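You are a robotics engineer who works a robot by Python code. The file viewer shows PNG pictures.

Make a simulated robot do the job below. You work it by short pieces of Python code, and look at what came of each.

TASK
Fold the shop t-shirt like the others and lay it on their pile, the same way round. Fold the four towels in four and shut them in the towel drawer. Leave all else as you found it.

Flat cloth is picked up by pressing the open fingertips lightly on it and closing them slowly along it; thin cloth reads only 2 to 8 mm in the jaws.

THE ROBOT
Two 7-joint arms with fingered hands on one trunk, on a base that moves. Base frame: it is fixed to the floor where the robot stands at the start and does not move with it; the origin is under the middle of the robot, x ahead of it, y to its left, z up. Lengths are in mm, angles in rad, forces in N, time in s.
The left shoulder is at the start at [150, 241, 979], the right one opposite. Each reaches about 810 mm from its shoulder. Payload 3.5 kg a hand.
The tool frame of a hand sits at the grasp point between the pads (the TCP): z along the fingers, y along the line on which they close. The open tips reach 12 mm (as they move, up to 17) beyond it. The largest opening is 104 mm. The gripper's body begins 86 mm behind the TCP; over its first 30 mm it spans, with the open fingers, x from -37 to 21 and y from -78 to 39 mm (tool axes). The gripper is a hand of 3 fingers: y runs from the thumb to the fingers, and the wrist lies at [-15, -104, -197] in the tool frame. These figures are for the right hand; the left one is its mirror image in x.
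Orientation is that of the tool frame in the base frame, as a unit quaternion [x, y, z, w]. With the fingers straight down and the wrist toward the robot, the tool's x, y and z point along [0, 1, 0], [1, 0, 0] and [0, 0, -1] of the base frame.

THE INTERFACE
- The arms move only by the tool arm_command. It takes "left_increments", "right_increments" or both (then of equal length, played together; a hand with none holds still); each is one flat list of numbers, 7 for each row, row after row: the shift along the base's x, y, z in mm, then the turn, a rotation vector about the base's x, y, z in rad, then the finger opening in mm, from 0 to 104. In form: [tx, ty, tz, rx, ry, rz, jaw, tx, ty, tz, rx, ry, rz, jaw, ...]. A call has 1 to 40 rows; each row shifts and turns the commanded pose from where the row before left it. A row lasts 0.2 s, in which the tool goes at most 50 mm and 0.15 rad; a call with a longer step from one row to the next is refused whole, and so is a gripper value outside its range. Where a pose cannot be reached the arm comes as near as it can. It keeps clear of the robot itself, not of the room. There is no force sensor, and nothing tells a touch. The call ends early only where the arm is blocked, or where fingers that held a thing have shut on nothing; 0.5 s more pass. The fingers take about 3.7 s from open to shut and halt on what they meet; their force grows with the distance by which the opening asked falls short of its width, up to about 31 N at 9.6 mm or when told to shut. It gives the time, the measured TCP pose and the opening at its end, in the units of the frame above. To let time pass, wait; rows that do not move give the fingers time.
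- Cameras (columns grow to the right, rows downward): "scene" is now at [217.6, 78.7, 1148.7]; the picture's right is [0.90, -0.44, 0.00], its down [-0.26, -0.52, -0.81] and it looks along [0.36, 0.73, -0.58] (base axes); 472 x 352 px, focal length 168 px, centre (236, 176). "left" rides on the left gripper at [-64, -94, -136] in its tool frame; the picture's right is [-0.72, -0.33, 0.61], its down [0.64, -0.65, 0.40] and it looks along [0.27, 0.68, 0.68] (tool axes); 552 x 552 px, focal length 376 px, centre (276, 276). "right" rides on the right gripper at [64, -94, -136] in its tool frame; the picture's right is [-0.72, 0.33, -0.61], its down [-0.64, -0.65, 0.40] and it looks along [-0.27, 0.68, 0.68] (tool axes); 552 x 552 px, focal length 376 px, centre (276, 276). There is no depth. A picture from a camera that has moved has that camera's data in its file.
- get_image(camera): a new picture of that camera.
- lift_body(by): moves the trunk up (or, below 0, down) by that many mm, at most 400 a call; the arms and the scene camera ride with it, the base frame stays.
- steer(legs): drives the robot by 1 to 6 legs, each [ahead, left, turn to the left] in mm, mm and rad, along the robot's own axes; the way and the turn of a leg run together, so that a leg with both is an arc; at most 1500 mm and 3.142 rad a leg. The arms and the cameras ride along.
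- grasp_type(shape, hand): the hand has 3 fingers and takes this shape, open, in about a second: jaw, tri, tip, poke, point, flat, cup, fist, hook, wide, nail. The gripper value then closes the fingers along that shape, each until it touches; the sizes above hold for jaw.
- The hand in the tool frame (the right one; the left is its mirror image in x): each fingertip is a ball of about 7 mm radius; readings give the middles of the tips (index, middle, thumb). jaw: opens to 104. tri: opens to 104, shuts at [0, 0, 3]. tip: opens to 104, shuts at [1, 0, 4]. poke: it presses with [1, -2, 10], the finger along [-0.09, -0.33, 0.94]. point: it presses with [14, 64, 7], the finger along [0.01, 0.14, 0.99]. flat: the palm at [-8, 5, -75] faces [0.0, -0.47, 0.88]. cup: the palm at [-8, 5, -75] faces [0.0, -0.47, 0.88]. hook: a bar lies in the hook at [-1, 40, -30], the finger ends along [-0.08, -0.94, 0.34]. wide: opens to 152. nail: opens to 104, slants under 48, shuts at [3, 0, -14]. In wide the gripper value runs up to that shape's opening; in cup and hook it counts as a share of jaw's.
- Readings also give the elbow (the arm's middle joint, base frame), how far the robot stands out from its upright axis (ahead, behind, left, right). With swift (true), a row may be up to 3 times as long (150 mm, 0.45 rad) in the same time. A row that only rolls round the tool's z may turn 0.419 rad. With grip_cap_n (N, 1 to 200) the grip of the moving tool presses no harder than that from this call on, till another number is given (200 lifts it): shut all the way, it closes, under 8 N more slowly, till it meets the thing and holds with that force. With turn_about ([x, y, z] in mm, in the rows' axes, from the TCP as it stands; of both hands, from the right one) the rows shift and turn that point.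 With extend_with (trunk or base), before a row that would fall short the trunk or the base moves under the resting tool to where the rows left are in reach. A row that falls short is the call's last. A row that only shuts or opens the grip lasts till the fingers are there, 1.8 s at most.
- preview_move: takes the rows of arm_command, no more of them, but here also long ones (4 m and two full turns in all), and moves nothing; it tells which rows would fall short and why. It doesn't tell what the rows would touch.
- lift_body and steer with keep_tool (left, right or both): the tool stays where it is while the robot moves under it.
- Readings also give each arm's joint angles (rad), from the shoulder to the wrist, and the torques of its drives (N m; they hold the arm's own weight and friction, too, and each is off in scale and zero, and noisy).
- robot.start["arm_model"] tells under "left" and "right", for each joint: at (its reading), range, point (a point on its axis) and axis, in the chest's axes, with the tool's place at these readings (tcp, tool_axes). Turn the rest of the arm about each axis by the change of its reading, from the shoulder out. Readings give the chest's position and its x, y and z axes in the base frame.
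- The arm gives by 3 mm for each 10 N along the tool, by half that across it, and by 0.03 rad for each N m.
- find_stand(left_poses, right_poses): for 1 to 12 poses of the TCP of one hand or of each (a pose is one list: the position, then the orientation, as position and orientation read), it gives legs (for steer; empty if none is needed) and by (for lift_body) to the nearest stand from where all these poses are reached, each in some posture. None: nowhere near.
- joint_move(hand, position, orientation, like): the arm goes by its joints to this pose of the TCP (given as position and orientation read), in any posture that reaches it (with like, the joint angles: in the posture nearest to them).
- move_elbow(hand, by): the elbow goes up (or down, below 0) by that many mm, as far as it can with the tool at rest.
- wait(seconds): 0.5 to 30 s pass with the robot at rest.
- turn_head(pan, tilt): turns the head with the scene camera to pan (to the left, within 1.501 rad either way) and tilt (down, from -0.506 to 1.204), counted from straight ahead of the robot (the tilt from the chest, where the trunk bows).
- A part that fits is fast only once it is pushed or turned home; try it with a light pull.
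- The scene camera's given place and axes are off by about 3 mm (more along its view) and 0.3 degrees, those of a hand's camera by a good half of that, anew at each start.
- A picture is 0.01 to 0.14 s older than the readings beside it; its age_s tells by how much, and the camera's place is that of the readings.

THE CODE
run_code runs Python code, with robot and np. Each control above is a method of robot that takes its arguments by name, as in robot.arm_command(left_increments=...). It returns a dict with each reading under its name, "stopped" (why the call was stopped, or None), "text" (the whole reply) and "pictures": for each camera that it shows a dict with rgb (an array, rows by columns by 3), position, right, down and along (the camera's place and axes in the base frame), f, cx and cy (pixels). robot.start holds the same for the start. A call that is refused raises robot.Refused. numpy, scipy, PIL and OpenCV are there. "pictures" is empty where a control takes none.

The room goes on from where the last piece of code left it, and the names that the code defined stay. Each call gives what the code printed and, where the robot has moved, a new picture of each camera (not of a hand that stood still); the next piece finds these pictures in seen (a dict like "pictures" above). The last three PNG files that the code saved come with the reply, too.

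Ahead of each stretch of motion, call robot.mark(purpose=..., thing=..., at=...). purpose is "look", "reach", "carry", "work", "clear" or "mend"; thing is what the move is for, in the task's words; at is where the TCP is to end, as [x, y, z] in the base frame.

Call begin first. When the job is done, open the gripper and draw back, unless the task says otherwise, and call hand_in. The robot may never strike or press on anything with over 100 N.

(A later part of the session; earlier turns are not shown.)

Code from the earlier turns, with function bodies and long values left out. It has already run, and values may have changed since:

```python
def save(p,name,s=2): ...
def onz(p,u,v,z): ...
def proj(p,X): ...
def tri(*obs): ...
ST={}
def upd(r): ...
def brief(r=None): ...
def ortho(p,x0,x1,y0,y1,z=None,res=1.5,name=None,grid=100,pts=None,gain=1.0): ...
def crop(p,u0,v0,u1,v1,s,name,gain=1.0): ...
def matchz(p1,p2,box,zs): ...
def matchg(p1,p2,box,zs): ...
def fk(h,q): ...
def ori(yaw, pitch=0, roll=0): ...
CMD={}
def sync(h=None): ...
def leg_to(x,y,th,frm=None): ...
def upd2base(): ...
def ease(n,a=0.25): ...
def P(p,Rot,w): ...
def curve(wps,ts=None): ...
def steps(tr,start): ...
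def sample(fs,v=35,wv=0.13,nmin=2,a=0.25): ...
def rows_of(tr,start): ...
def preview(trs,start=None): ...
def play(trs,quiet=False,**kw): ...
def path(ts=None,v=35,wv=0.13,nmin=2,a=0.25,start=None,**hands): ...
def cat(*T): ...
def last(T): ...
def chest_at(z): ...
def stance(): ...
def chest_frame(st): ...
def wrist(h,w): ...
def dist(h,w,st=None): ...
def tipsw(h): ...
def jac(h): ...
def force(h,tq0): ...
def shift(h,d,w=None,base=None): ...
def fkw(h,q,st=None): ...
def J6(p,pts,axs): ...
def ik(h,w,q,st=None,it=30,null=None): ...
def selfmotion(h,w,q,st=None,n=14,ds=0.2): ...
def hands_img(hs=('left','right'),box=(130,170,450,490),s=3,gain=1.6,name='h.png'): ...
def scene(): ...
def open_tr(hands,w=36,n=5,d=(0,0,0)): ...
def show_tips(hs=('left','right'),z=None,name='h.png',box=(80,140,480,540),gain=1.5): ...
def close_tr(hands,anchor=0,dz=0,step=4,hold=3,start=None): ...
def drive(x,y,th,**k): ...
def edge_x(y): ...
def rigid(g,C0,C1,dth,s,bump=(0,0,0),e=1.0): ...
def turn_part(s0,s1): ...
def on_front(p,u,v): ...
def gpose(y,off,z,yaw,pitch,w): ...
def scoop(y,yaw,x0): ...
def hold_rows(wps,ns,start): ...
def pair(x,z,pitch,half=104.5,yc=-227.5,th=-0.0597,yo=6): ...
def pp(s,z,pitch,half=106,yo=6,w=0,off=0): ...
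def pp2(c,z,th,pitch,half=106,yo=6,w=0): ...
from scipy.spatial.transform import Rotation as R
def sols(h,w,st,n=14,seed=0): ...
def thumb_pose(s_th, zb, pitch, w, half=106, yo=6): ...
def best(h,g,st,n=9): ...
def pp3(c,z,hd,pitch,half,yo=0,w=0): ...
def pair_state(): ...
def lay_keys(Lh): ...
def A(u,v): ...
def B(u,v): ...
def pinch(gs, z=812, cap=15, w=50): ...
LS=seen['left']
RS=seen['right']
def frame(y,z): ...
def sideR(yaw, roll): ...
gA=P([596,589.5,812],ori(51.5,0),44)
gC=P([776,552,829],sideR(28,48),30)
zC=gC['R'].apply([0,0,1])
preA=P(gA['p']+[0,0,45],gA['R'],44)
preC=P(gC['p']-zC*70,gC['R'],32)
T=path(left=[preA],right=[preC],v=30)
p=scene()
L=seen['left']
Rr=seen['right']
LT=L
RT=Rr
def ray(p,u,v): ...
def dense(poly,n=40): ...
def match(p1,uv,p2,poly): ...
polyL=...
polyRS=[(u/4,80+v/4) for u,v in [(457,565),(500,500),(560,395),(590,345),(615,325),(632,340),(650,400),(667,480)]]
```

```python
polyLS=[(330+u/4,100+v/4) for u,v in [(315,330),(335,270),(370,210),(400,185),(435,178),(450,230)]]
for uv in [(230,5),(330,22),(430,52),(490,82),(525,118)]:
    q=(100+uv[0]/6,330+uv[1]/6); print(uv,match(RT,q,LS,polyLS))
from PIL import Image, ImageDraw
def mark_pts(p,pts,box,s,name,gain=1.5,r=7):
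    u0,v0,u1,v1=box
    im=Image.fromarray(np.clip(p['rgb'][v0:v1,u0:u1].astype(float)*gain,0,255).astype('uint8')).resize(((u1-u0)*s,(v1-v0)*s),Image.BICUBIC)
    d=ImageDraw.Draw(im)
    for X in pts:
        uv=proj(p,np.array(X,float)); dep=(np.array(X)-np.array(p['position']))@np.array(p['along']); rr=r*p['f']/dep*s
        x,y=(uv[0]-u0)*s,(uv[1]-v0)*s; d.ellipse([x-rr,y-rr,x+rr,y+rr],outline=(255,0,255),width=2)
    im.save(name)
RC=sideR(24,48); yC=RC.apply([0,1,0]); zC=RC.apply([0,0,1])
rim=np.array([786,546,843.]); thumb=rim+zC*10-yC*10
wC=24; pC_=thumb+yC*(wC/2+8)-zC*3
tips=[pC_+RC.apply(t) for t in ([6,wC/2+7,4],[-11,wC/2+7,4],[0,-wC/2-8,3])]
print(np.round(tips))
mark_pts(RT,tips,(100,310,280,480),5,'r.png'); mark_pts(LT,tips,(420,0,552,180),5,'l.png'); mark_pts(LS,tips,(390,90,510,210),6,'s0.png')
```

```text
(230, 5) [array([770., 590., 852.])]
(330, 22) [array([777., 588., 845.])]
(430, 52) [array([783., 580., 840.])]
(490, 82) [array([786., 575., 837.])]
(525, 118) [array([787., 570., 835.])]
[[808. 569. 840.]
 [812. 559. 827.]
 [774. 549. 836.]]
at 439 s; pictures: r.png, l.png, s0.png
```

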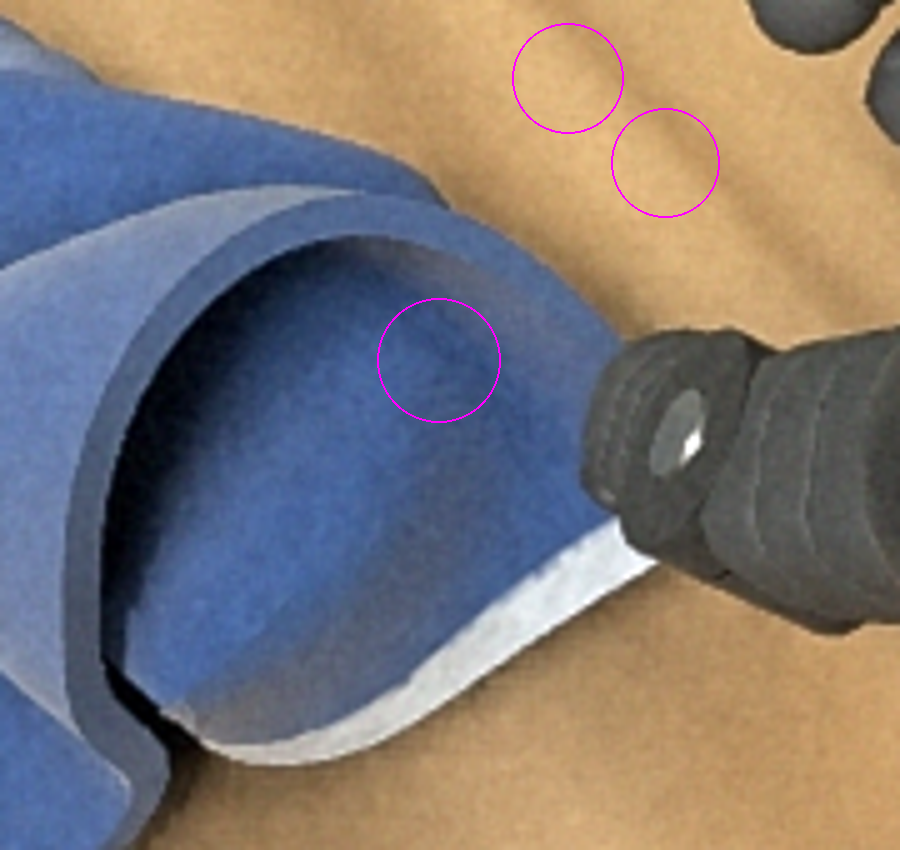

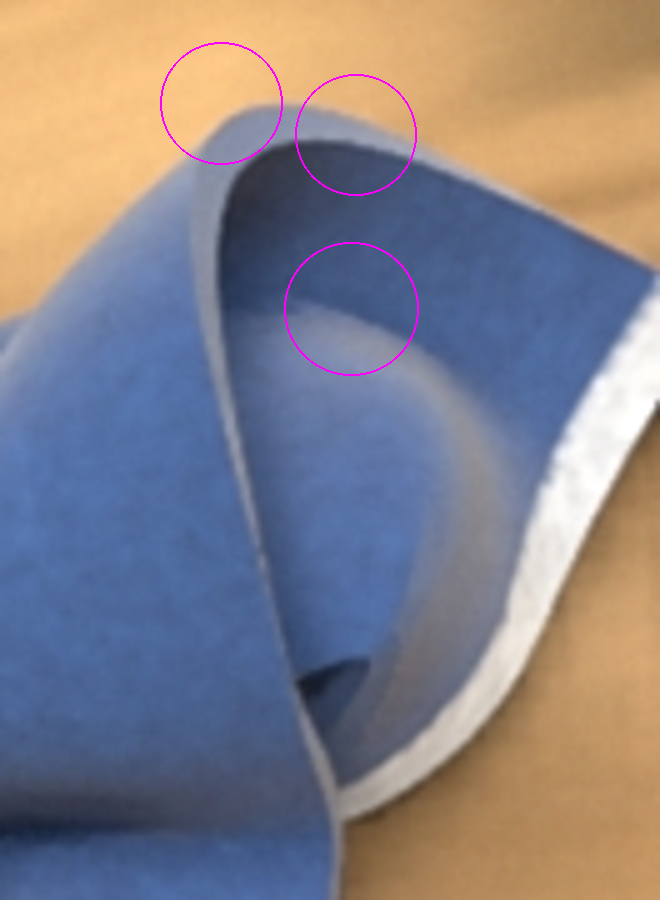

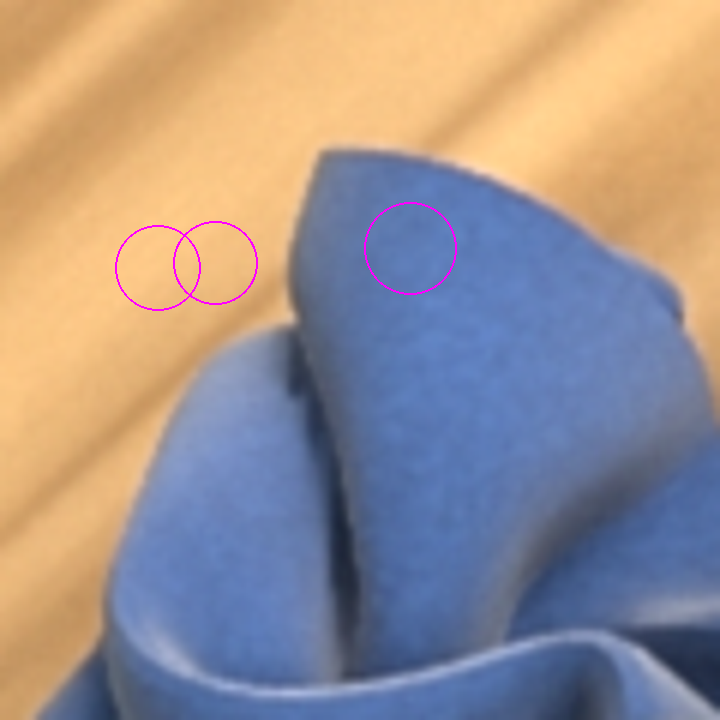

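```python
thumb=rim+zC*13-yC*9
pC_=thumb+yC*(wC/2+8)-zC*3
T=path(left=[P(gA['p']+[0,0,24],gA['R'],44),P(gA['p']+[0,0,10],gA['R'],44)],right=[P(pC_-zC*34,RC,wC),P(pC_-zC*12,RC,wC)],v=14)
T=cat(T,path(left=[gA],right=[P(pC_,RC,wC)],v=5,start=last(T)))
assert preview(T)
play(T,grip_cap_n=15)
L=robot.get_image(camera='left')['pictures']['left']; Rr=robot.get_image(camera='right')['pictures']['right']
crop(Rr,130,250,350,470,4,'r.png',1.6)
```

```text
preview(11 rows,k=1): every row is in reach
left p [596.7 589.3 814.5] err [ 0.7 -0.2  2.5] rot 0.008 w 44.5 tips [[-6.9, 28.8, 3.7], [10.4, 29.2, 3.3], [0.3, -29.4, 3.0]] 
   q [1.496, 0.213, -1.813, 1.836, 0.735, -1.747, 2.204] tq [10.23, -1.14, 3.72, 0.52, -0.12, 0.04, 0.14] el [418.0, 768.0, 1079.0]
right p [792.3 557.  836.2] err [-0.7 -0.3 -0.1] rot 0.006 w 25.1 tips [[6.4, 18.6, 3.8], [-11.2, 18.8, 3.5], [-0.6, -20.1, 3.2]] 
   q [0.805, 0.319, -0.557, 1.3, 1.021, -0.81, 0.531] tq [10.86, 0.8, 2.6, 5.66, 0.3, 0.62, 0.09] el [559.0, 179.0, 938.0]
at 442 s; pictures: scene, right, left, r.png
```

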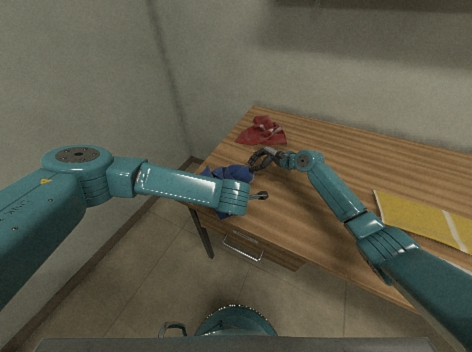

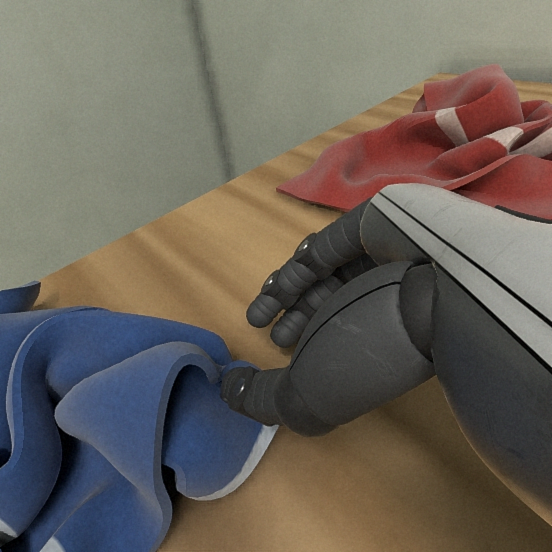

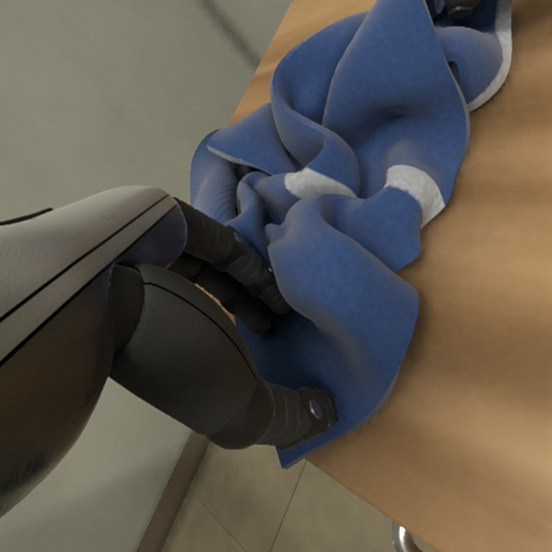

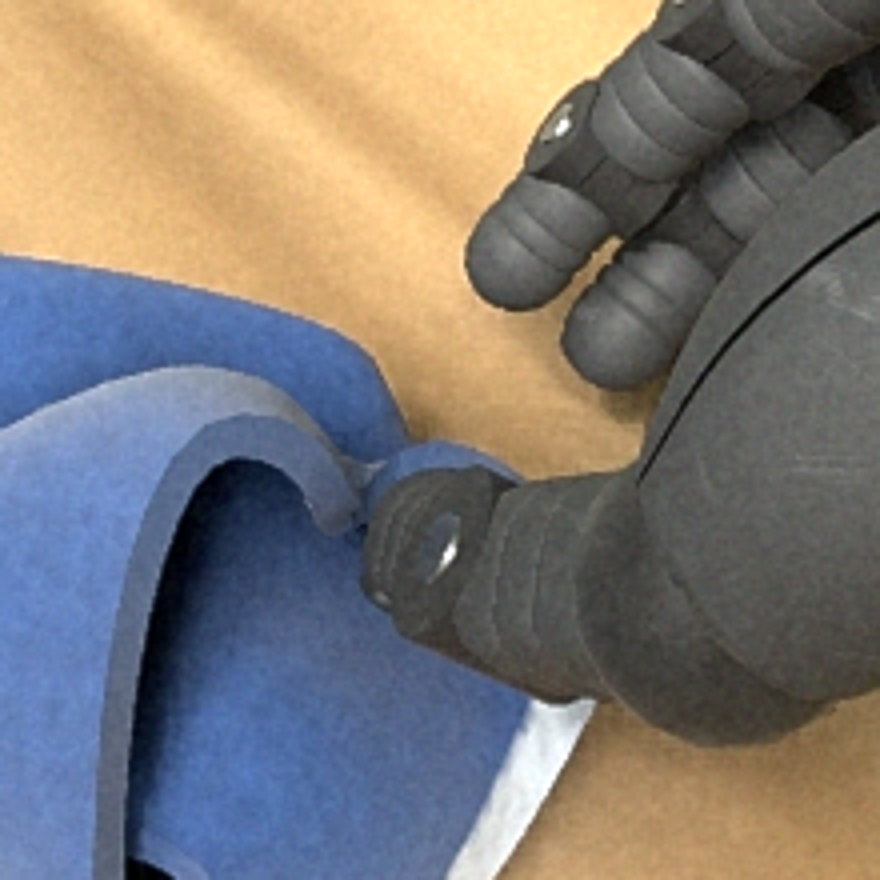

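```python
TL=close_tr(('left',),anchor=0,dz=1)
n=len(TL['left'])
ws=[20,16,12,6,0]+[0]*(n-5)
TR=[P(pC_-yC*(wC-max(w,4))/2*0.8+zC*2*min(1,(i+1)/3),RC,w) for i,w in enumerate(ws)]
play({'left':TL['left'],'right':TR},grip_cap_n=15)
Rr=robot.get_image(camera='right')['pictures']['right']
crop(Rr,130,250,350,470,4,'r.png',1.6)
```

```text
left p [596.3 589.5 814. ] err [0.3 0.  1. ] rot 0.006 w 7.5 tips [[-7.3, 8.8, 3.1], [11.0, 7.9, 2.0], [-0.8, -6.1, 1.2]] 
   q [1.496, 0.213, -1.813, 1.836, 0.737, -1.745, 2.204] tq [10.96, -0.74, 4.33, 0.9, -0.24, 0.09, 0.12] el [418.0, 768.0, 1078.0]
right p [785.  555.9 835.3] err [-0.1  0.5  0.3] rot 0.006 w 0.0 tips [[7.3, -3.5, 2.0], [-11.6, 2.7, 3.7], [-2.0, -1.1, 2.0]] 
   q [0.782, 0.328, -0.559, 1.34, 1.002, -0.812, 0.557] tq [11.32, 1.23, 2.8, 5.6, 0.32, 0.58, 0.02] el [555.0, 175.0, 934.0]
at 446 s; pictures: scene, right, left, r.png
```

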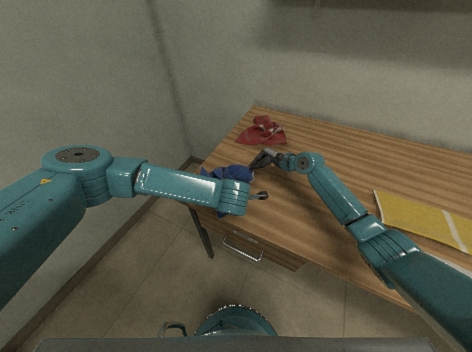

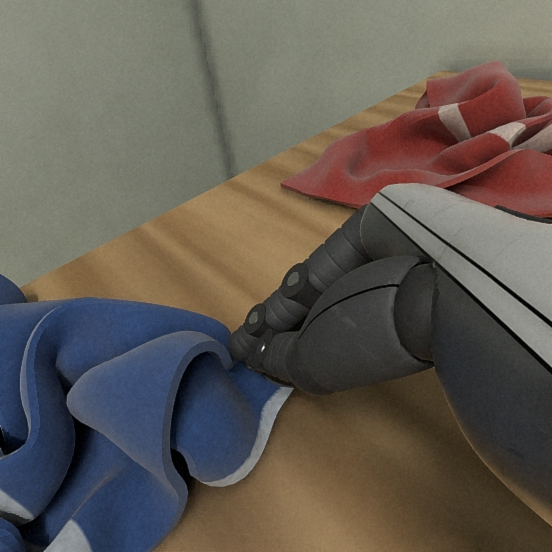

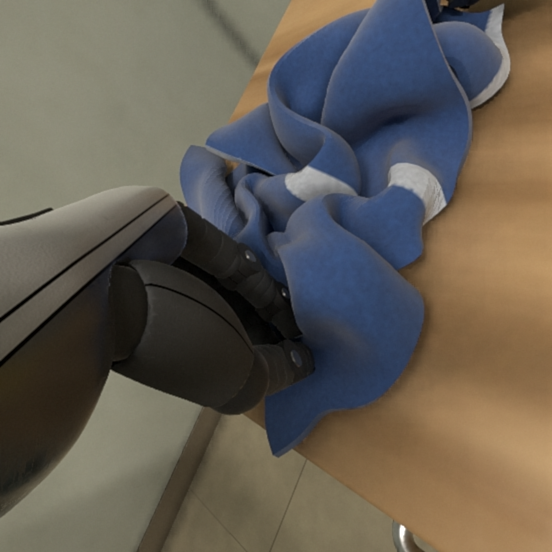

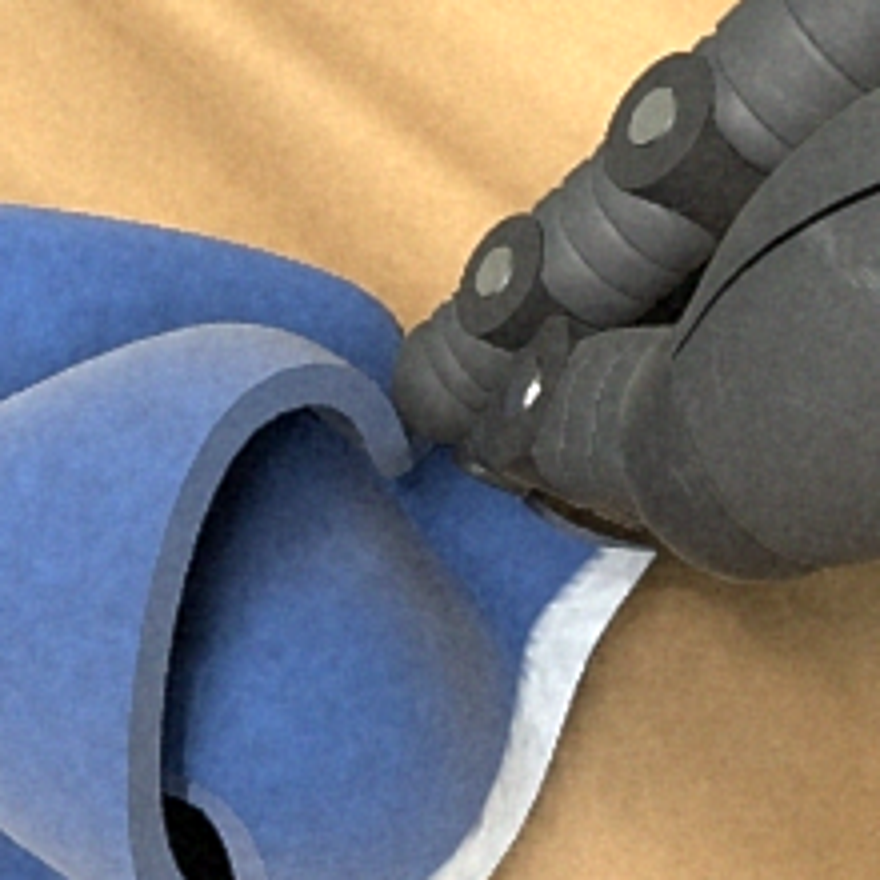

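```python
robot.mark(purpose="work", thing="shake out the blue towel by a corner", at=[670,560,1230])
pr=CMD['right']['p']
Wl=[P([600,588,850],gA['R'],0),P([640,580,1020],ori(36,12),0),P([675,565,1225],ori(18,36),0)]
Wr=[P(pr-zC*45+[0,0,10],RC,30),P([740,380,960],sideR(15,50),56),P([690,300,990],sideR(5,55),64)]
T=path(left=Wl,right=Wr,v=28,wv=0.1)
assert preview(T)
play(T)
robot.wait(seconds=0.8)
p=scene(); pU=p
crop(p,150,20,370,240,4,'s0.png',1.5)
```

```text
preview(30 rows,k=1): every row is in reach
left p [ 675.9  565.  1225.5] err [0.9 0.  0.5] rot 0.004 w 2.2 tips [[-6.5, 8.6, 3.1], [11.7, 7.2, 3.4], [-1.2, -6.4, 2.1]] 
   q [2.251, 0.295, -1.497, 1.957, 0.833, -1.604, 1.567] tq [11.74, 0.52, 4.71, -2.69, -1.06, -0.16, 0.19] el [379.0, 778.0, 1305.0]
right p [689.5 300.1 990.5] err [-0.5  0.1  0.5] rot 0.007 w 64.2 tips [[6.2, 38.8, 3.9], [-11.8, 37.5, 4.2], [-0.4, -38.7, 3.5]] 
   q [-0.143, 0.892, 0.408, 2.395, 1.176, -0.941, 1.112] tq [3.19, 7.74, 3.55, 3.23, 0.09, 0.75, -0.02] el [416.0, -56.0, 977.0]
at 453 s; pictures: scene, right, left, s0.png
```

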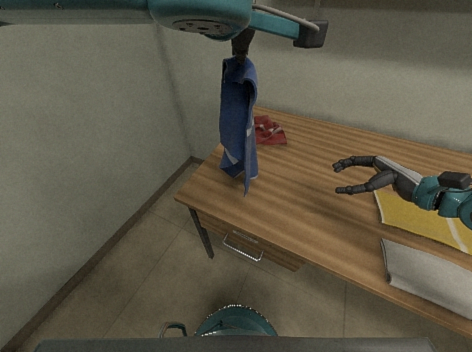

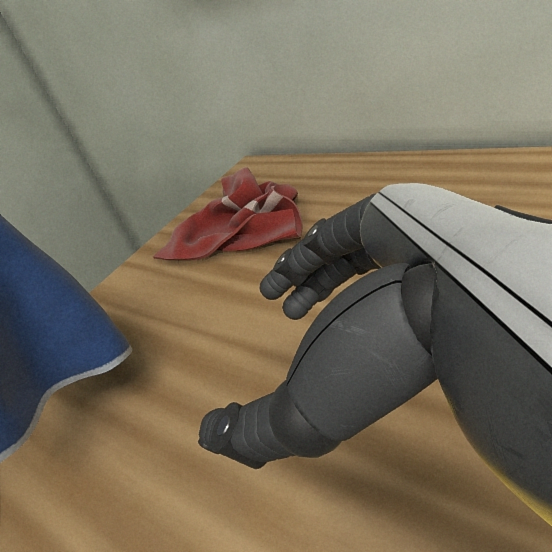

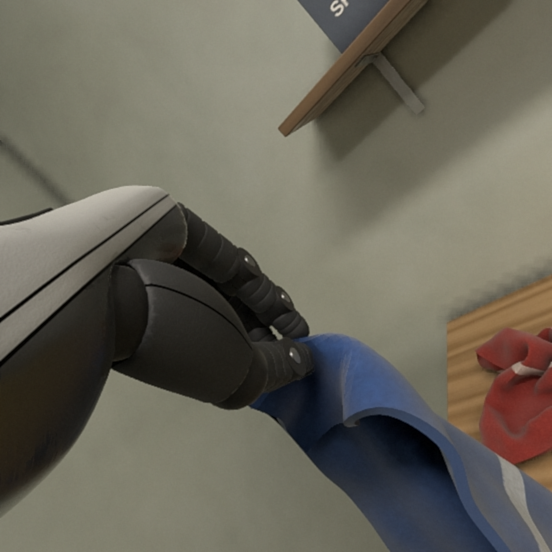

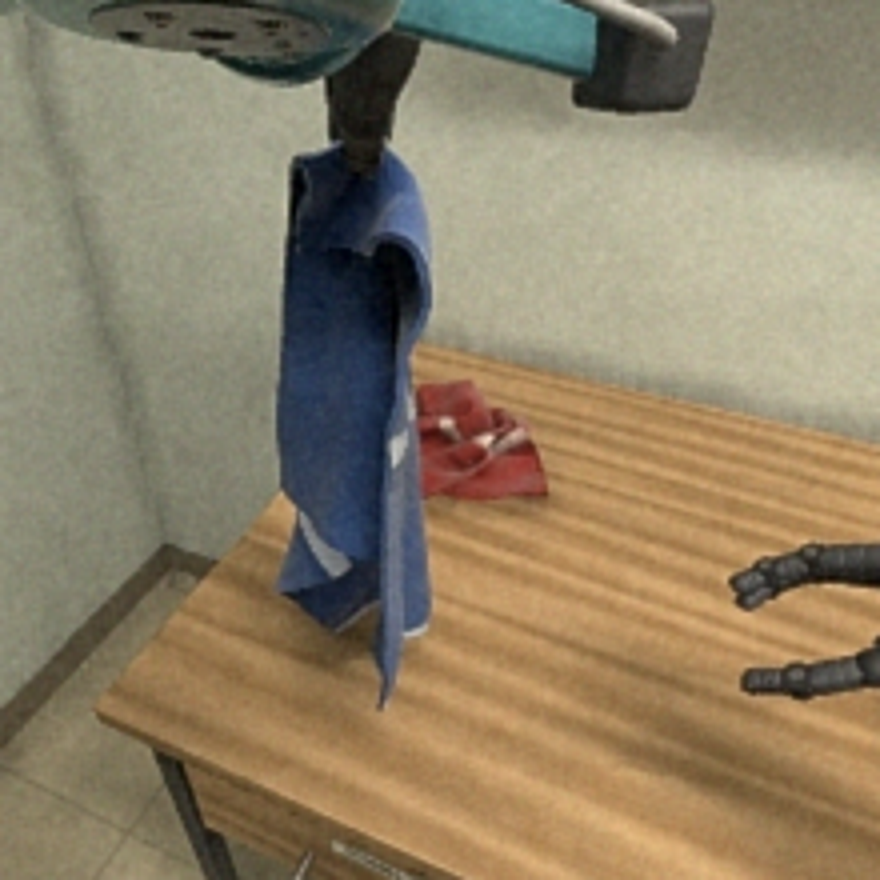

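```python
L=seen['left']; Rr=seen['right']
crop(pU,212,140,272,205,14,'s0.png',2.0)
print(tri((pU,150+428/4,20+628/4),(Rr,130,349)))
o,d=ray(pU,245.5,197.5)
for z in (820,840,860,880,900):
    X=onz(pU,245.5,197.5,z); print(X,np.linalg.norm(X-ST['left']['p']),np.array(proj(Rr,X))[:2])
print('stripe',tri((pU,150+400/4,20+445/4),(L,505,465)))
hands_img(('left',),box=(200,260,420,480),s=4,gain=1.8,name='h.png')
```

```text
Traceback (most recent call last):
  File "code148", line 3, in <module>
    print(tri((pU,150+428/4,20+628/4),(Rr,130,349)))
          ~~~^^^^^^^^^^^^^^^^^^^^^^^^^^^^^^^^^^^^^^
  File "code3", line 4, in tri
    d=ray(p,u,v);d/=np.linalg.norm(d);M=np.eye(3)-np.outer(d,d);Aq+=M;b+=M@np.array(p['position'])
                                        ~~~~~~~~~^~~~~~~~~~~~~~
ValueError: operands could not be broadcast together with shapes (3,3) (6,6)
at 453 s; pictures: s0.png
```

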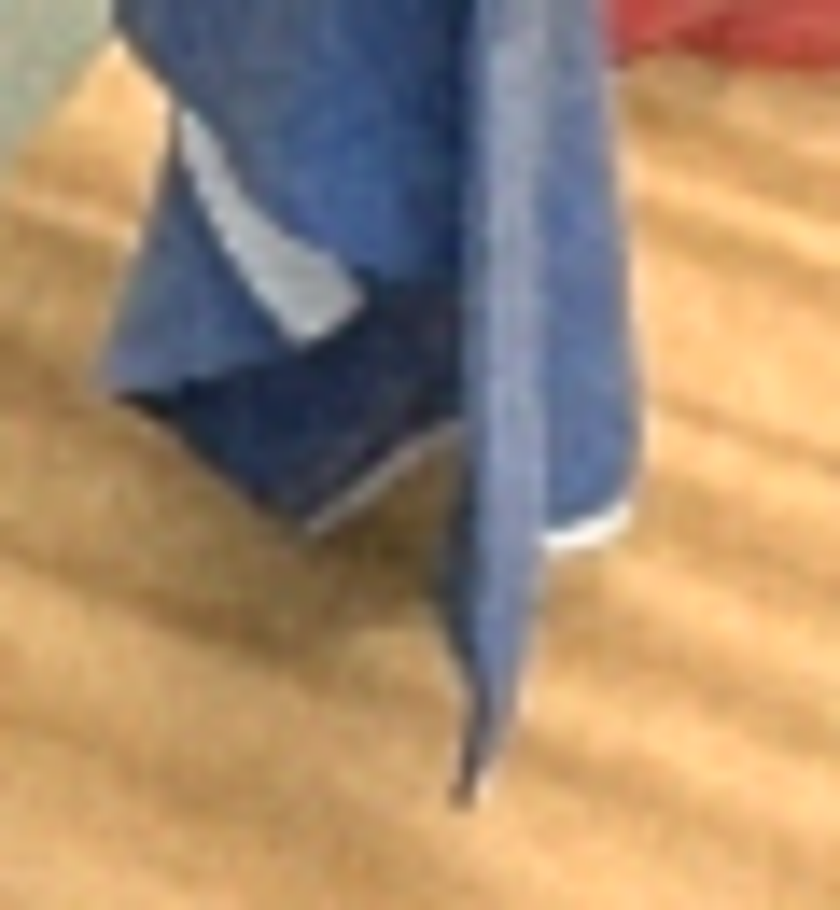

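```python
def ray(p,u,v):
    return np.array(p['along'],float)+np.array(p['right'],float)*(u-p['cx'])/p['f']+np.array(p['down'],float)*(v-p['cy'])/p['f']
def ray2(p,u,v):
    d=ray(p,u,v); return np.array(p['position'],float),d/np.linalg.norm(d)
def match(p1,uv,p2,poly):
    o1,d1=ray2(p1,*uv); out=[]
    for q in dense(poly):
        o2,d2=ray2(p2,*q); n=np.cross(d1,d2); n/=np.linalg.norm(n)
        t=np.linalg.solve(np.c_[d1,-d2,n],o2-o1)
        out.append(((o2-o1)@n,o1+d1*t[0]))
    return [out[i][1].round(0) for i in range(len(out)-1) if out[i][0]*out[i+1][0]<=0]
print('check',onz(RS,166.7,203.7,805))
print(tri((pU,150+428/4,20+628/4),(Rr,130,349)))
for z in (820,840,860,880,900):
    X=onz(pU,245.1,197.5,z); print(X,np.linalg.norm(X-ST['left']['p']),np.array(proj(Rr,X))[:2])
print('stripe',tri((pU,150+400/4,20+445/4),(L,505,465)))
print(match(pU,(251,179),Rr,[(130,349),(100,370),(55,388),(40,410),(25,440),(0,460)]))
hands_img(('left',),box=(200,260,420,480),s=4,gain=1.8,name='h.png')
```

```text
check [797.036 525.064 805.   ]
(array([734.9, 518.2, 861.4]), [array([ 0.1, -2.2]), array([0. , 7.9])])
[654.119 531.973 820.   ] 407.42539225102655 [ 85.422 446.689]
[641.191 527.972 840.   ] 388.8265585435321 [ 65.642 450.857]
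[628.262 523.97  860.   ] 370.8679522096064 [ 43.08 455.61]
[615.334 519.969 880.   ] 353.64712114327074 [ 17.107 461.082]
[602.406 515.968 900.   ] 337.2770931728624 [-13.115 467.449]
stripe (array([ 781.2,  575.1, 1002. ]), [array([-1.2, -0.8]), array([6.7, 0.2])])
[array([688., 527., 885.])]
at 457 s; pictures: h.png
```

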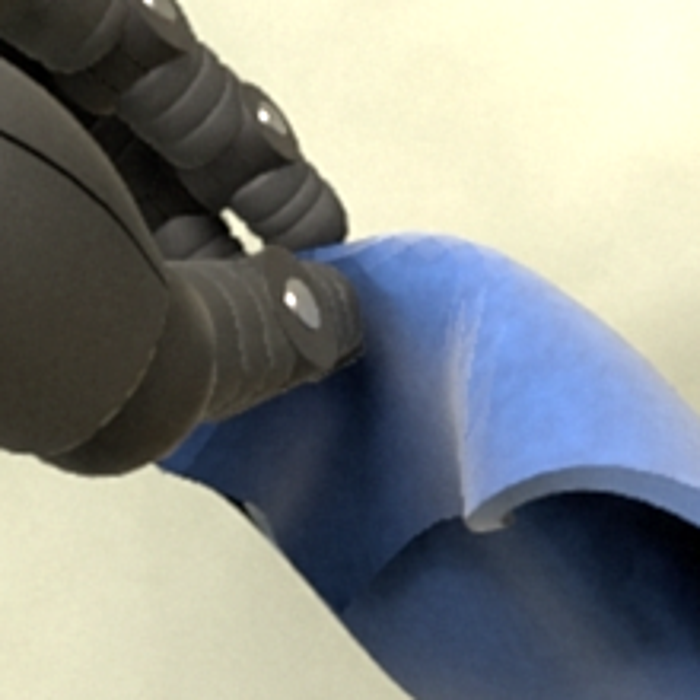

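```python
def edgeR(heading,down,hand='right'):
    # fingers point along heading, 'down' degrees below level; closing direction level, thumb toward the body's middle
    a=np.radians(heading); d=np.radians(down)
    z=np.array([np.cos(a)*np.cos(d),np.sin(a)*np.cos(d),-np.sin(d)])
    y=np.array([np.sin(a),-np.cos(a),0])*(1 if hand=='right' else -1)
    return frame(y,z)
Cg=np.array([698,393,915.])
for hd_,dn in [(45,38),(55,38),(55,25),(65,30)]:
    Rg=edgeR(hd_,dn); zt=Rg.apply([0,0,1])
    for off in (0,70):
        g=P(Cg-zt*off,Rg,64); print(hd_,dn,off,round(dist('right',g)),best('right',g,stance(),11))
gl=P([735,445,1228],ori(32,36),0); print(round(dist('left',gl)),best('left',gl,stance(),11))
print(ST['right']['q'])
```

```text
45 38 0 268 [(1033, 0.04), (982, 0.06), (930, 0.12), (880, 0.13), (854, 0.13)]
45 38 70 199 None
55 38 0 255 [(1046, 0.08), (1003, 0.08), (957, 0.08), (906, 0.08), (859, 0.08)]
55 38 70 188 None
55 25 0 263 [(1022, 0.04), (987, 0.11), (949, 0.11), (907, 0.11), (866, 0.11), (872, 0.11)]
55 25 70 199 None
65 30 0 256 [(1052, 0.08), (1021, 0.08), (987, 0.08), (945, 0.08), (892, 0.08), (856, 0.08)]
65 30 70 199 None
506 [(1360, 0.03), (1314, 0.08), (1253, 0.04)]
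[-0.143, 0.892, 0.408, 2.395, 1.176, -0.941, 1.112]
at 457 s; pictures: none, as the robot has not moved
```

```python
def bm(h,g,st=None,n=9):
    S=[x for x in sols(h,g,st or stance(),n=n)]
    return round(max([x[1] for x in S]),2) if S else None
st=list(stance())
for lx,ly,yaw,pi in [(790,600,18,36),(820,580,18,45),(800,620,28,45),(830,600,25,55),(780,560,18,45)]:
    gl=P([lx,ly,1225],ori(yaw,pi),0)
    Cc=np.array([lx,ly,0])+R.from_euler('z',yaw-18,degrees=True).apply([-66,-47,888])
    out=[]
    for hd_,dn in [(yaw+20,35),(yaw+35,35)]:
        Rg=edgeR(hd_,dn); zt=Rg.apply([0,0,1]); Cg=Cc+[15,8,28]
        out.append([(round(dist('right',P(Cg-zt*o,Rg,64))),bm('right',P(Cg-zt*o,Rg,64),st)) for o in (0,55)])
    print((lx,ly,yaw,pi),round(dist('left',gl)),bm('left',gl,st),out)
```

```text
(790, 600, 18, 36) 467 0.59 [[(430, np.float64(0.19)), (382, np.float64(0.15))], [(396, np.float64(0.36)), (343, np.float64(0.4))]]
(820, 580, 18, 45) 477 0.5 [[(429, np.float64(0.3)), (379, np.float64(0.3))], [(397, np.float64(0.48)), (344, np.float64(0.42))]]
(800, 620, 28, 45) 469 0.51 [[(423, np.float64(0.33)), (371, np.float64(0.33))], [(399, np.float64(0.58)), (347, np.float64(0.44))]]
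(830, 600, 25, 55) 480 0.47 [[(430, np.float64(0.36)), (378, np.float64(0.37))], [(406, np.float64(0.59)), (355, np.float64(0.48))]]
(780, 560, 18, 45) 445 0.53 [[(393, np.float64(0.28)), (344, np.float64(0.23))], [(360, np.float64(0.47)), (306, np.float64(0.28))]]
at 457 s; pictures: none, as the robot has not moved
```

```python
robot.mark(purpose="reach", thing="blue towel's hanging corner", at=[752,545,915])
gl=P([800,590,1228],ori(24,40),0)
Cc=np.array([800,590,0])+R.from_euler('z',6,degrees=True).apply([-66,-47,891])
Rg=edgeR(50,33); zt=Rg.apply([0,0,1]); Cg=Cc+[15,8,28]
pre=P(Cg-zt*85,Rg,70); print(Cc,pre['p'])
T=path(left=[gl],right=[pre],v=16,wv=0.12)
print(len(T['left']))
assert preview(T)
play(T)
robot.wait(seconds=1.0)
```

```text
[739.274 536.359 891.   ] [708.452 489.75  965.294]
16
preview(16 rows,k=1): right hand would fall short: row 6, 7, 8 (row 6: joint 4 at its end (1 is at the shoulder); short by 15.0 mm and 0.07 rad; another posture of the arm reaches the last pose; with extend_with the robot looks for a place from which the rows are in reach)
Traceback (most recent call last):
  File "code152", line 8, in <module>
    assert preview(T)
           ~~~~~~~^^^
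AssertionError
at 457 s; pictures: scene
```

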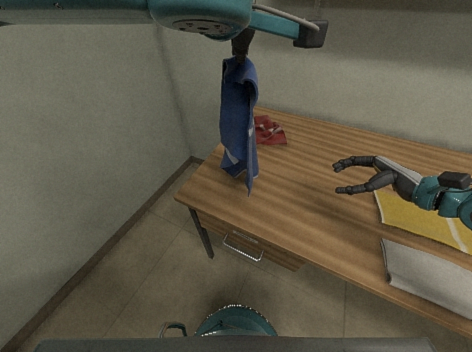

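```python
from scipy.spatial.transform import Slerp
def mixR(a,b,t): return Slerp([0,1],R.concatenate([a,b]))([t])[0]
vl=P((CMD['left']['p']+gl['p'])/2,mixR(CMD['left']['R'],gl['R'],0.5),0)
vr=P([735,410,985],mixR(CMD['right']['R'],Rg,0.4),68)
T=path(left=[vl,gl],right=[vr,pre],v=18,wv=0.13)
print(len(T['left']))
assert preview(T)
play(T)
robot.wait(seconds=1.0)
```

```text
19
preview(19 rows,k=1): every row is in reach
left p [ 799.6  589.9 1227.8] err [-0.4 -0.1 -0.2] rot 0.003 w 2.1 tips [[-6.5, 8.6, 3.1], [11.7, 7.2, 3.4], [-1.2, -6.4, 2.1]] 
   q [2.166, 0.091, -1.607, 1.422, 0.661, -1.379, 1.457] tq [14.37, 1.88, 5.09, -2.36, -0.91, 0.09, 0.15] el [420.0, 728.0, 1281.0]
right p [708.1 489.5 966. ] err [-0.4 -0.2  0.7] rot 0.002 w 71.0 tips [[5.8, 40.7, 4.7], [-11.1, 42.1, 4.3], [-0.3, -43.1, 2.9]] 
   q [0.541, 0.133, -0.754, 2.217, -0.576, -1.712, 1.969] tq [6.7, -1.87, 1.31, 4.44, -0.59, 0.52, 0.0] el [478.0, 210.0, 884.0]
at 463 s; pictures: scene, right, left
```

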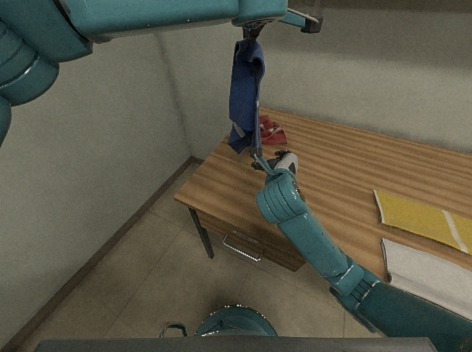

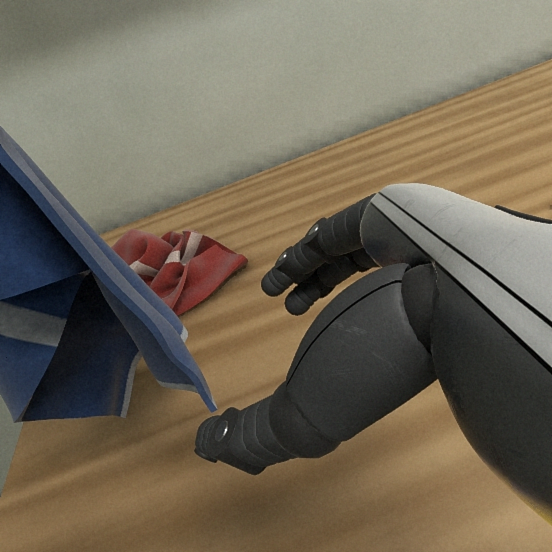

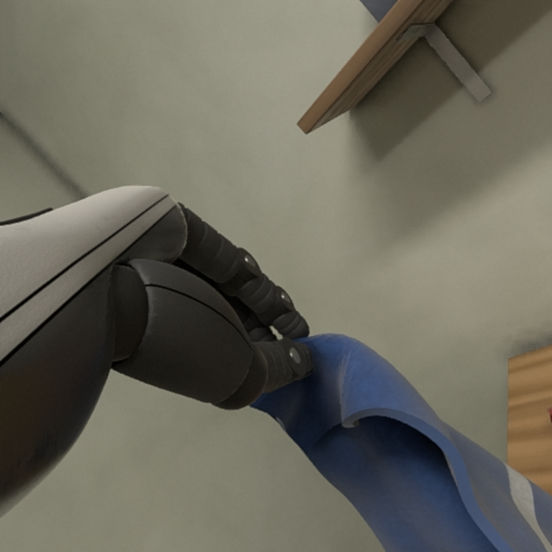

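```python
Rr=robot.get_image(camera='right')['pictures']['right']
crop(Rr,100,270,280,450,5,'r.png',1.8)
Rz=R.from_euler('z',6,degrees=True); p0=np.array([675.9,565,1225.5]); p1=ST['left']['p']
pUm=dict(pU); pUm['position']=Rz.apply(np.array(pU['position'])-p0)+p1
for k in ('right','down','along'): pUm[k]=Rz.apply(np.array(pU[k],float))
Cn=tri((pUm,248.3,195),(Rr,214,410)); print(Cn)
for uv in [(203,385),(185,350),(150,305)]:
    o,d=ray2(Rr,*uv); 
    # nearest point on the vertical through the corner
    t=((Cn[0][:2]-o[:2])@d[:2])/(d[:2]@d[:2]); print(uv,o+d*t)
print(Rr['position'])
g=P(Cn[0]+[14,12,26],Rg,64)
print([(x[0].round(0),round(x[1],2)) for x in sols('right',g,stance(),n=16) if x[1]>0])
```

```text
(array([759.4, 535.9, 879.4]), [array([-0.2, -0.2]), array([ 1.4, -0.1])])
(203, 385) [759.947 533.754 906.636]
(185, 350) [760.484 531.397 940.181]
(150, 305) [759.917 533.88  980.154]
[ 585.2  489.2 1093.6]
[(array([ 627.,  208., 1037.]), np.float64(0.1)), (array([608., 203., 999.]), np.float64(0.27)), (array([581., 205., 963.]), np.float64(0.4)), (array([547., 213., 929.]), np.float64(0.46)), (array([505., 231., 902.]), np.float64(0.51)), (array([455., 261., 885.]), np.float64(0.34))]
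at 463 s; pictures: r.png
```

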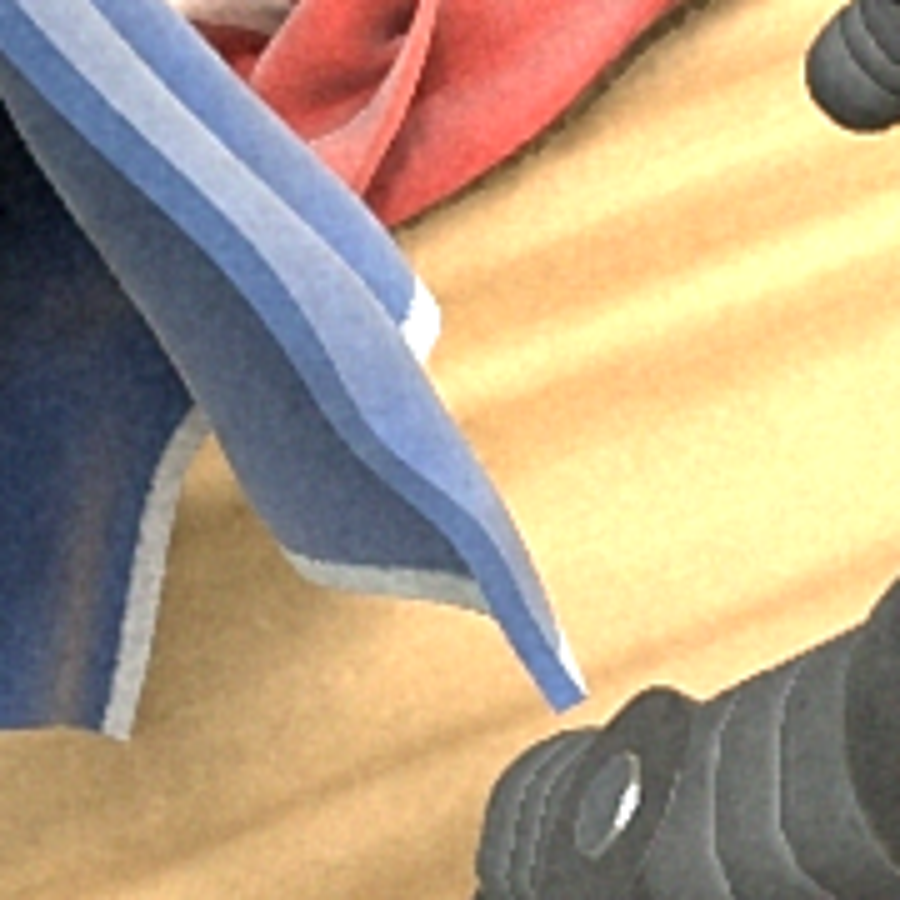

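```python
Rg2=edgeR(43,32)
tgt=P([780,545,911],Rg2,54)
T=path(right=[tgt],v=18)
assert preview(T)
play(T)
Rr=robot.get_image(camera='right')['pictures']['right']
crop(Rr,130,230,380,480,4,'r.png',1.8)
```

```text
preview(8 rows,k=1): every row is in reach
right p [779.7 545.3 911.4] err [-0.3  0.3  0.4] rot 0.007 w 53.9 tips [[6.1, 33.2, 4.6], [-11.0, 34.1, 3.5], [-0.3, -34.9, 3.0]] 
   q [0.689, 0.042, -0.798, 1.707, -0.613, -1.527, 2.257] tq [9.33, -2.95, 1.6, 5.55, -0.74, 0.39, 0.0] el [502.0, 251.0, 905.0]
at 465 s; pictures: scene, right, r.png
```

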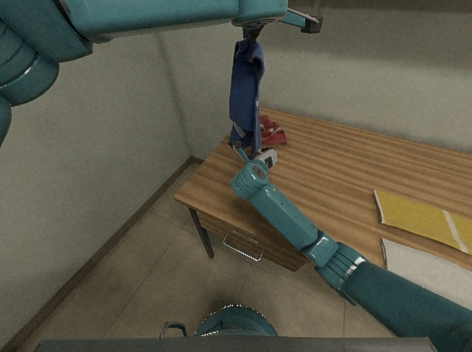

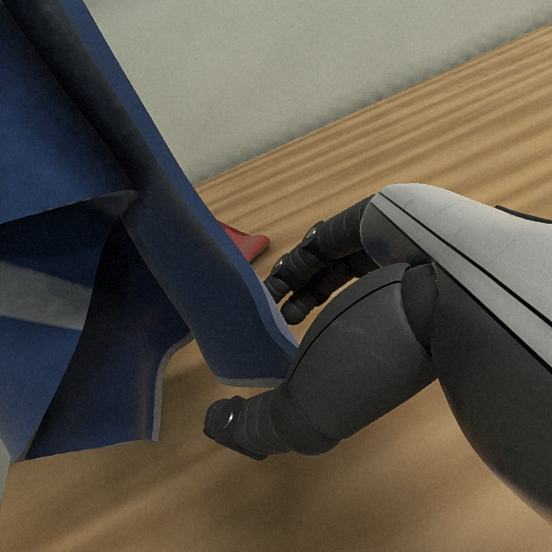

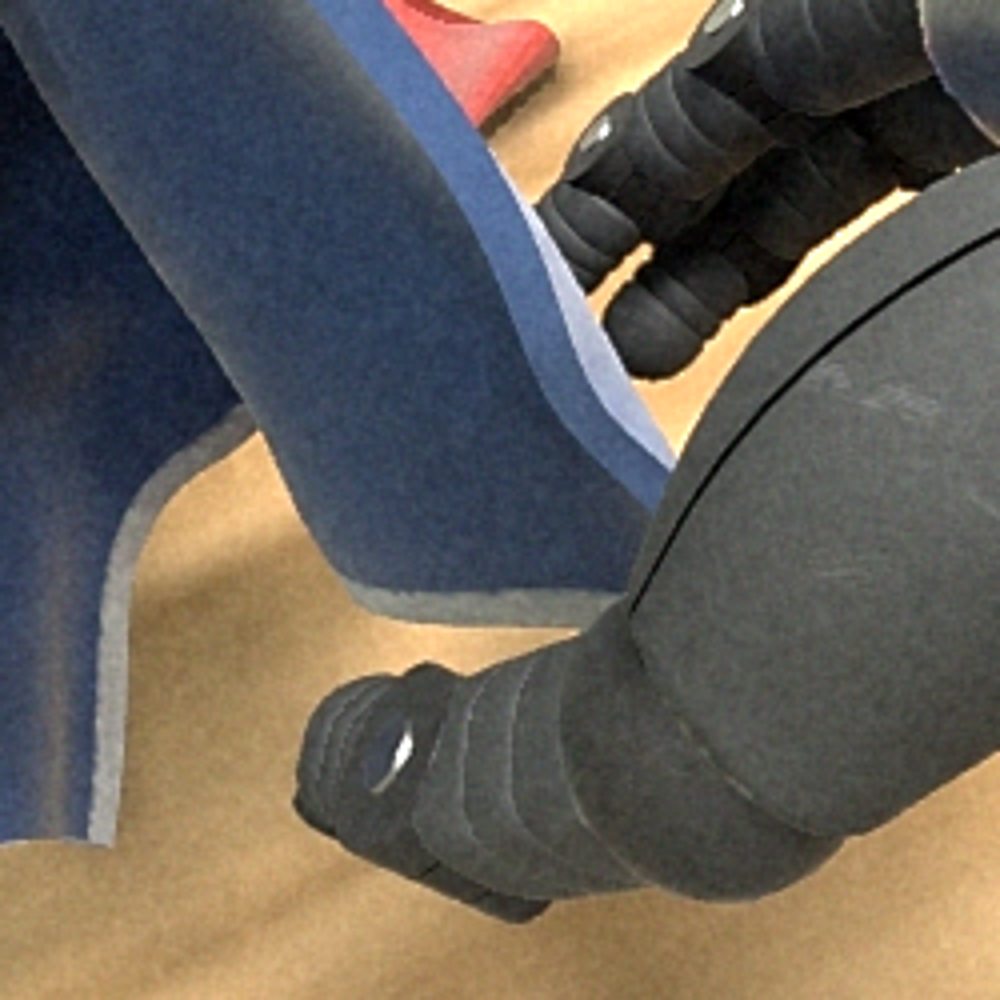

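```python
Rprev=seen_prev=None
Rn=Rr
# edge curve from the two right-camera views
print('TCP px',proj(Rn,ST['right']['p']))
Rold={'position':np.array([585.2,489.2,1093.6]),'f':Rn['f'],'cx':Rn['cx'],'cy':Rn['cy']}
dR=Rg*ST['right']['R'].inv()
for k in ('right','down','along'): Rold[k]=dR.apply(np.array(Rn[k],float))
polyO=[(100+u/5,270+v/5) for u,v in [(0,30),(120,150),(270,300),(345,425),(400,475),(465,530),(510,615),(570,705)]]
Rt=ST['right']['R'].inv()
for uv in [(400,75),(480,200),(520,300),(570,405),(630,470)]:
    for X in match(Rn,(130+uv[0]/4,230+uv[1]/4),Rold,polyO): print(uv,X,Rt.apply(X-ST['right']['p']).round(0))
```

```text
TCP px [262.261 350.671]
(400, 75) [763. 542. 977.] [ 48.  -9. -47.]
(480, 200) [763. 540. 962.] [ 35.  -8. -40.]
(520, 300) [763. 540. 950.] [ 24.  -8. -34.]
(570, 405) [763. 540. 935.] [ 12.  -8. -26.]
(630, 470) [762. 537. 924.] [  1.  -6. -22.]
at 465 s; pictures: none, as the robot has not moved
```

```python
yg=Rg2.apply([0,1,0])
TR=[P(tgt['p']-yg*6*min(1,(i+1)/5),Rg2,w) for i,w in enumerate([46,38,30,23,17,12,6,0,0,0])]
play({'right':TR},grip_cap_n=20)
print(ST['left']['w'])
```

```text
right p [775.6 549.2 912. ] err [-0.3 -0.2  1. ] rot 0.007 w 4.0 tips [[5.1, 7.2, 4.9], [-10.2, 9.1, 3.4], [1.6, -6.1, 1.9]] 
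   q [0.689, 0.028, -0.803, 1.705, -0.623, -1.534, 2.257] tq [9.53, -2.7, 1.13, 5.49, -0.75, 0.34, 0.04] el [500.0, 255.0, 905.0]
2.1
at 468 s; pictures: scene, right
```

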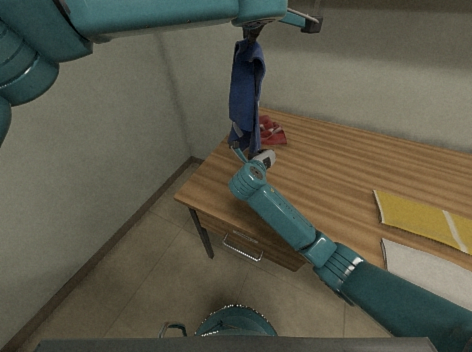

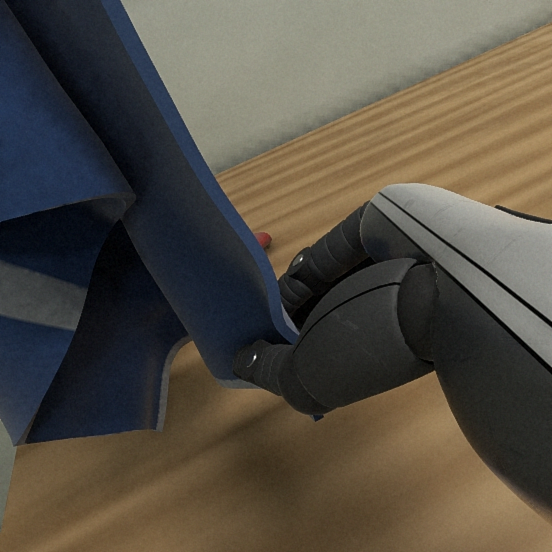

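```python
robot.mark(purpose="work", thing="spread the blue towel between the hands", at=[824,325,1165])
Rf=ori(10,24)
Wl=[P([792,600,1228],ori(20,36),0),P([782,615,1210],ori(15,30),0),P([770,630,1165],Rf,0)]
Wr=[P([805,465,955],mixR(Rg2,Rf,0.33),0),P([820,365,1050],mixR(Rg2,Rf,0.7),0),P([824,323,1165],Rf,0)]
T=path(left=Wl,right=Wr,v=24,wv=0.11)
print(len(T['left']),[round(np.linalg.norm(a['p']-b['p'])) for a,b in zip(T['left'],T['right'])])
assert preview(T)
play(T)
robot.wait(seconds=0.6)
p=scene(); pV=p
crop(p,180,10,440,230,4,'s0.png',1.5)
```

```text
24 [320, 320, 318, 317, 314, 311, 308, 306, 305, 303, 301, 300, 299, 299, 299, 299, 299, 300, 302, 305, 307, 309, 311, 312]
preview(24 rows,k=1): every row is in reach
left p [ 769.9  630.  1165.7] err [-0.1  0.   0.7] rot 0.004 w 2.0 tips [[-6.5, 8.6, 3.1], [10.8, 5.7, 3.5], [-1.2, -6.4, 2.1]] 
   q [2.068, 0.347, -1.536, 1.555, 0.942, -1.18, 1.145] tq [14.37, 0.04, 5.8, -2.05, -0.68, 0.24, 0.14] el [391.0, 799.0, 1254.0]
right p [ 823.4  323.2 1165.5] err [-0.6  0.2  0.5] rot 0.005 w 2.8 tips [[2.6, 8.2, 4.2], [-10.6, 6.9, 3.2], [1.6, -6.1, 1.9]] 
   q [1.365, 0.719, -0.508, 2.047, 0.552, -1.868, 0.768] tq [10.25, 2.9, 3.78, 1.19, -0.64, 0.61, 0.08] el [634.0, 94.0, 1095.0]
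at 475 s; pictures: scene, right, left, s0.png
```

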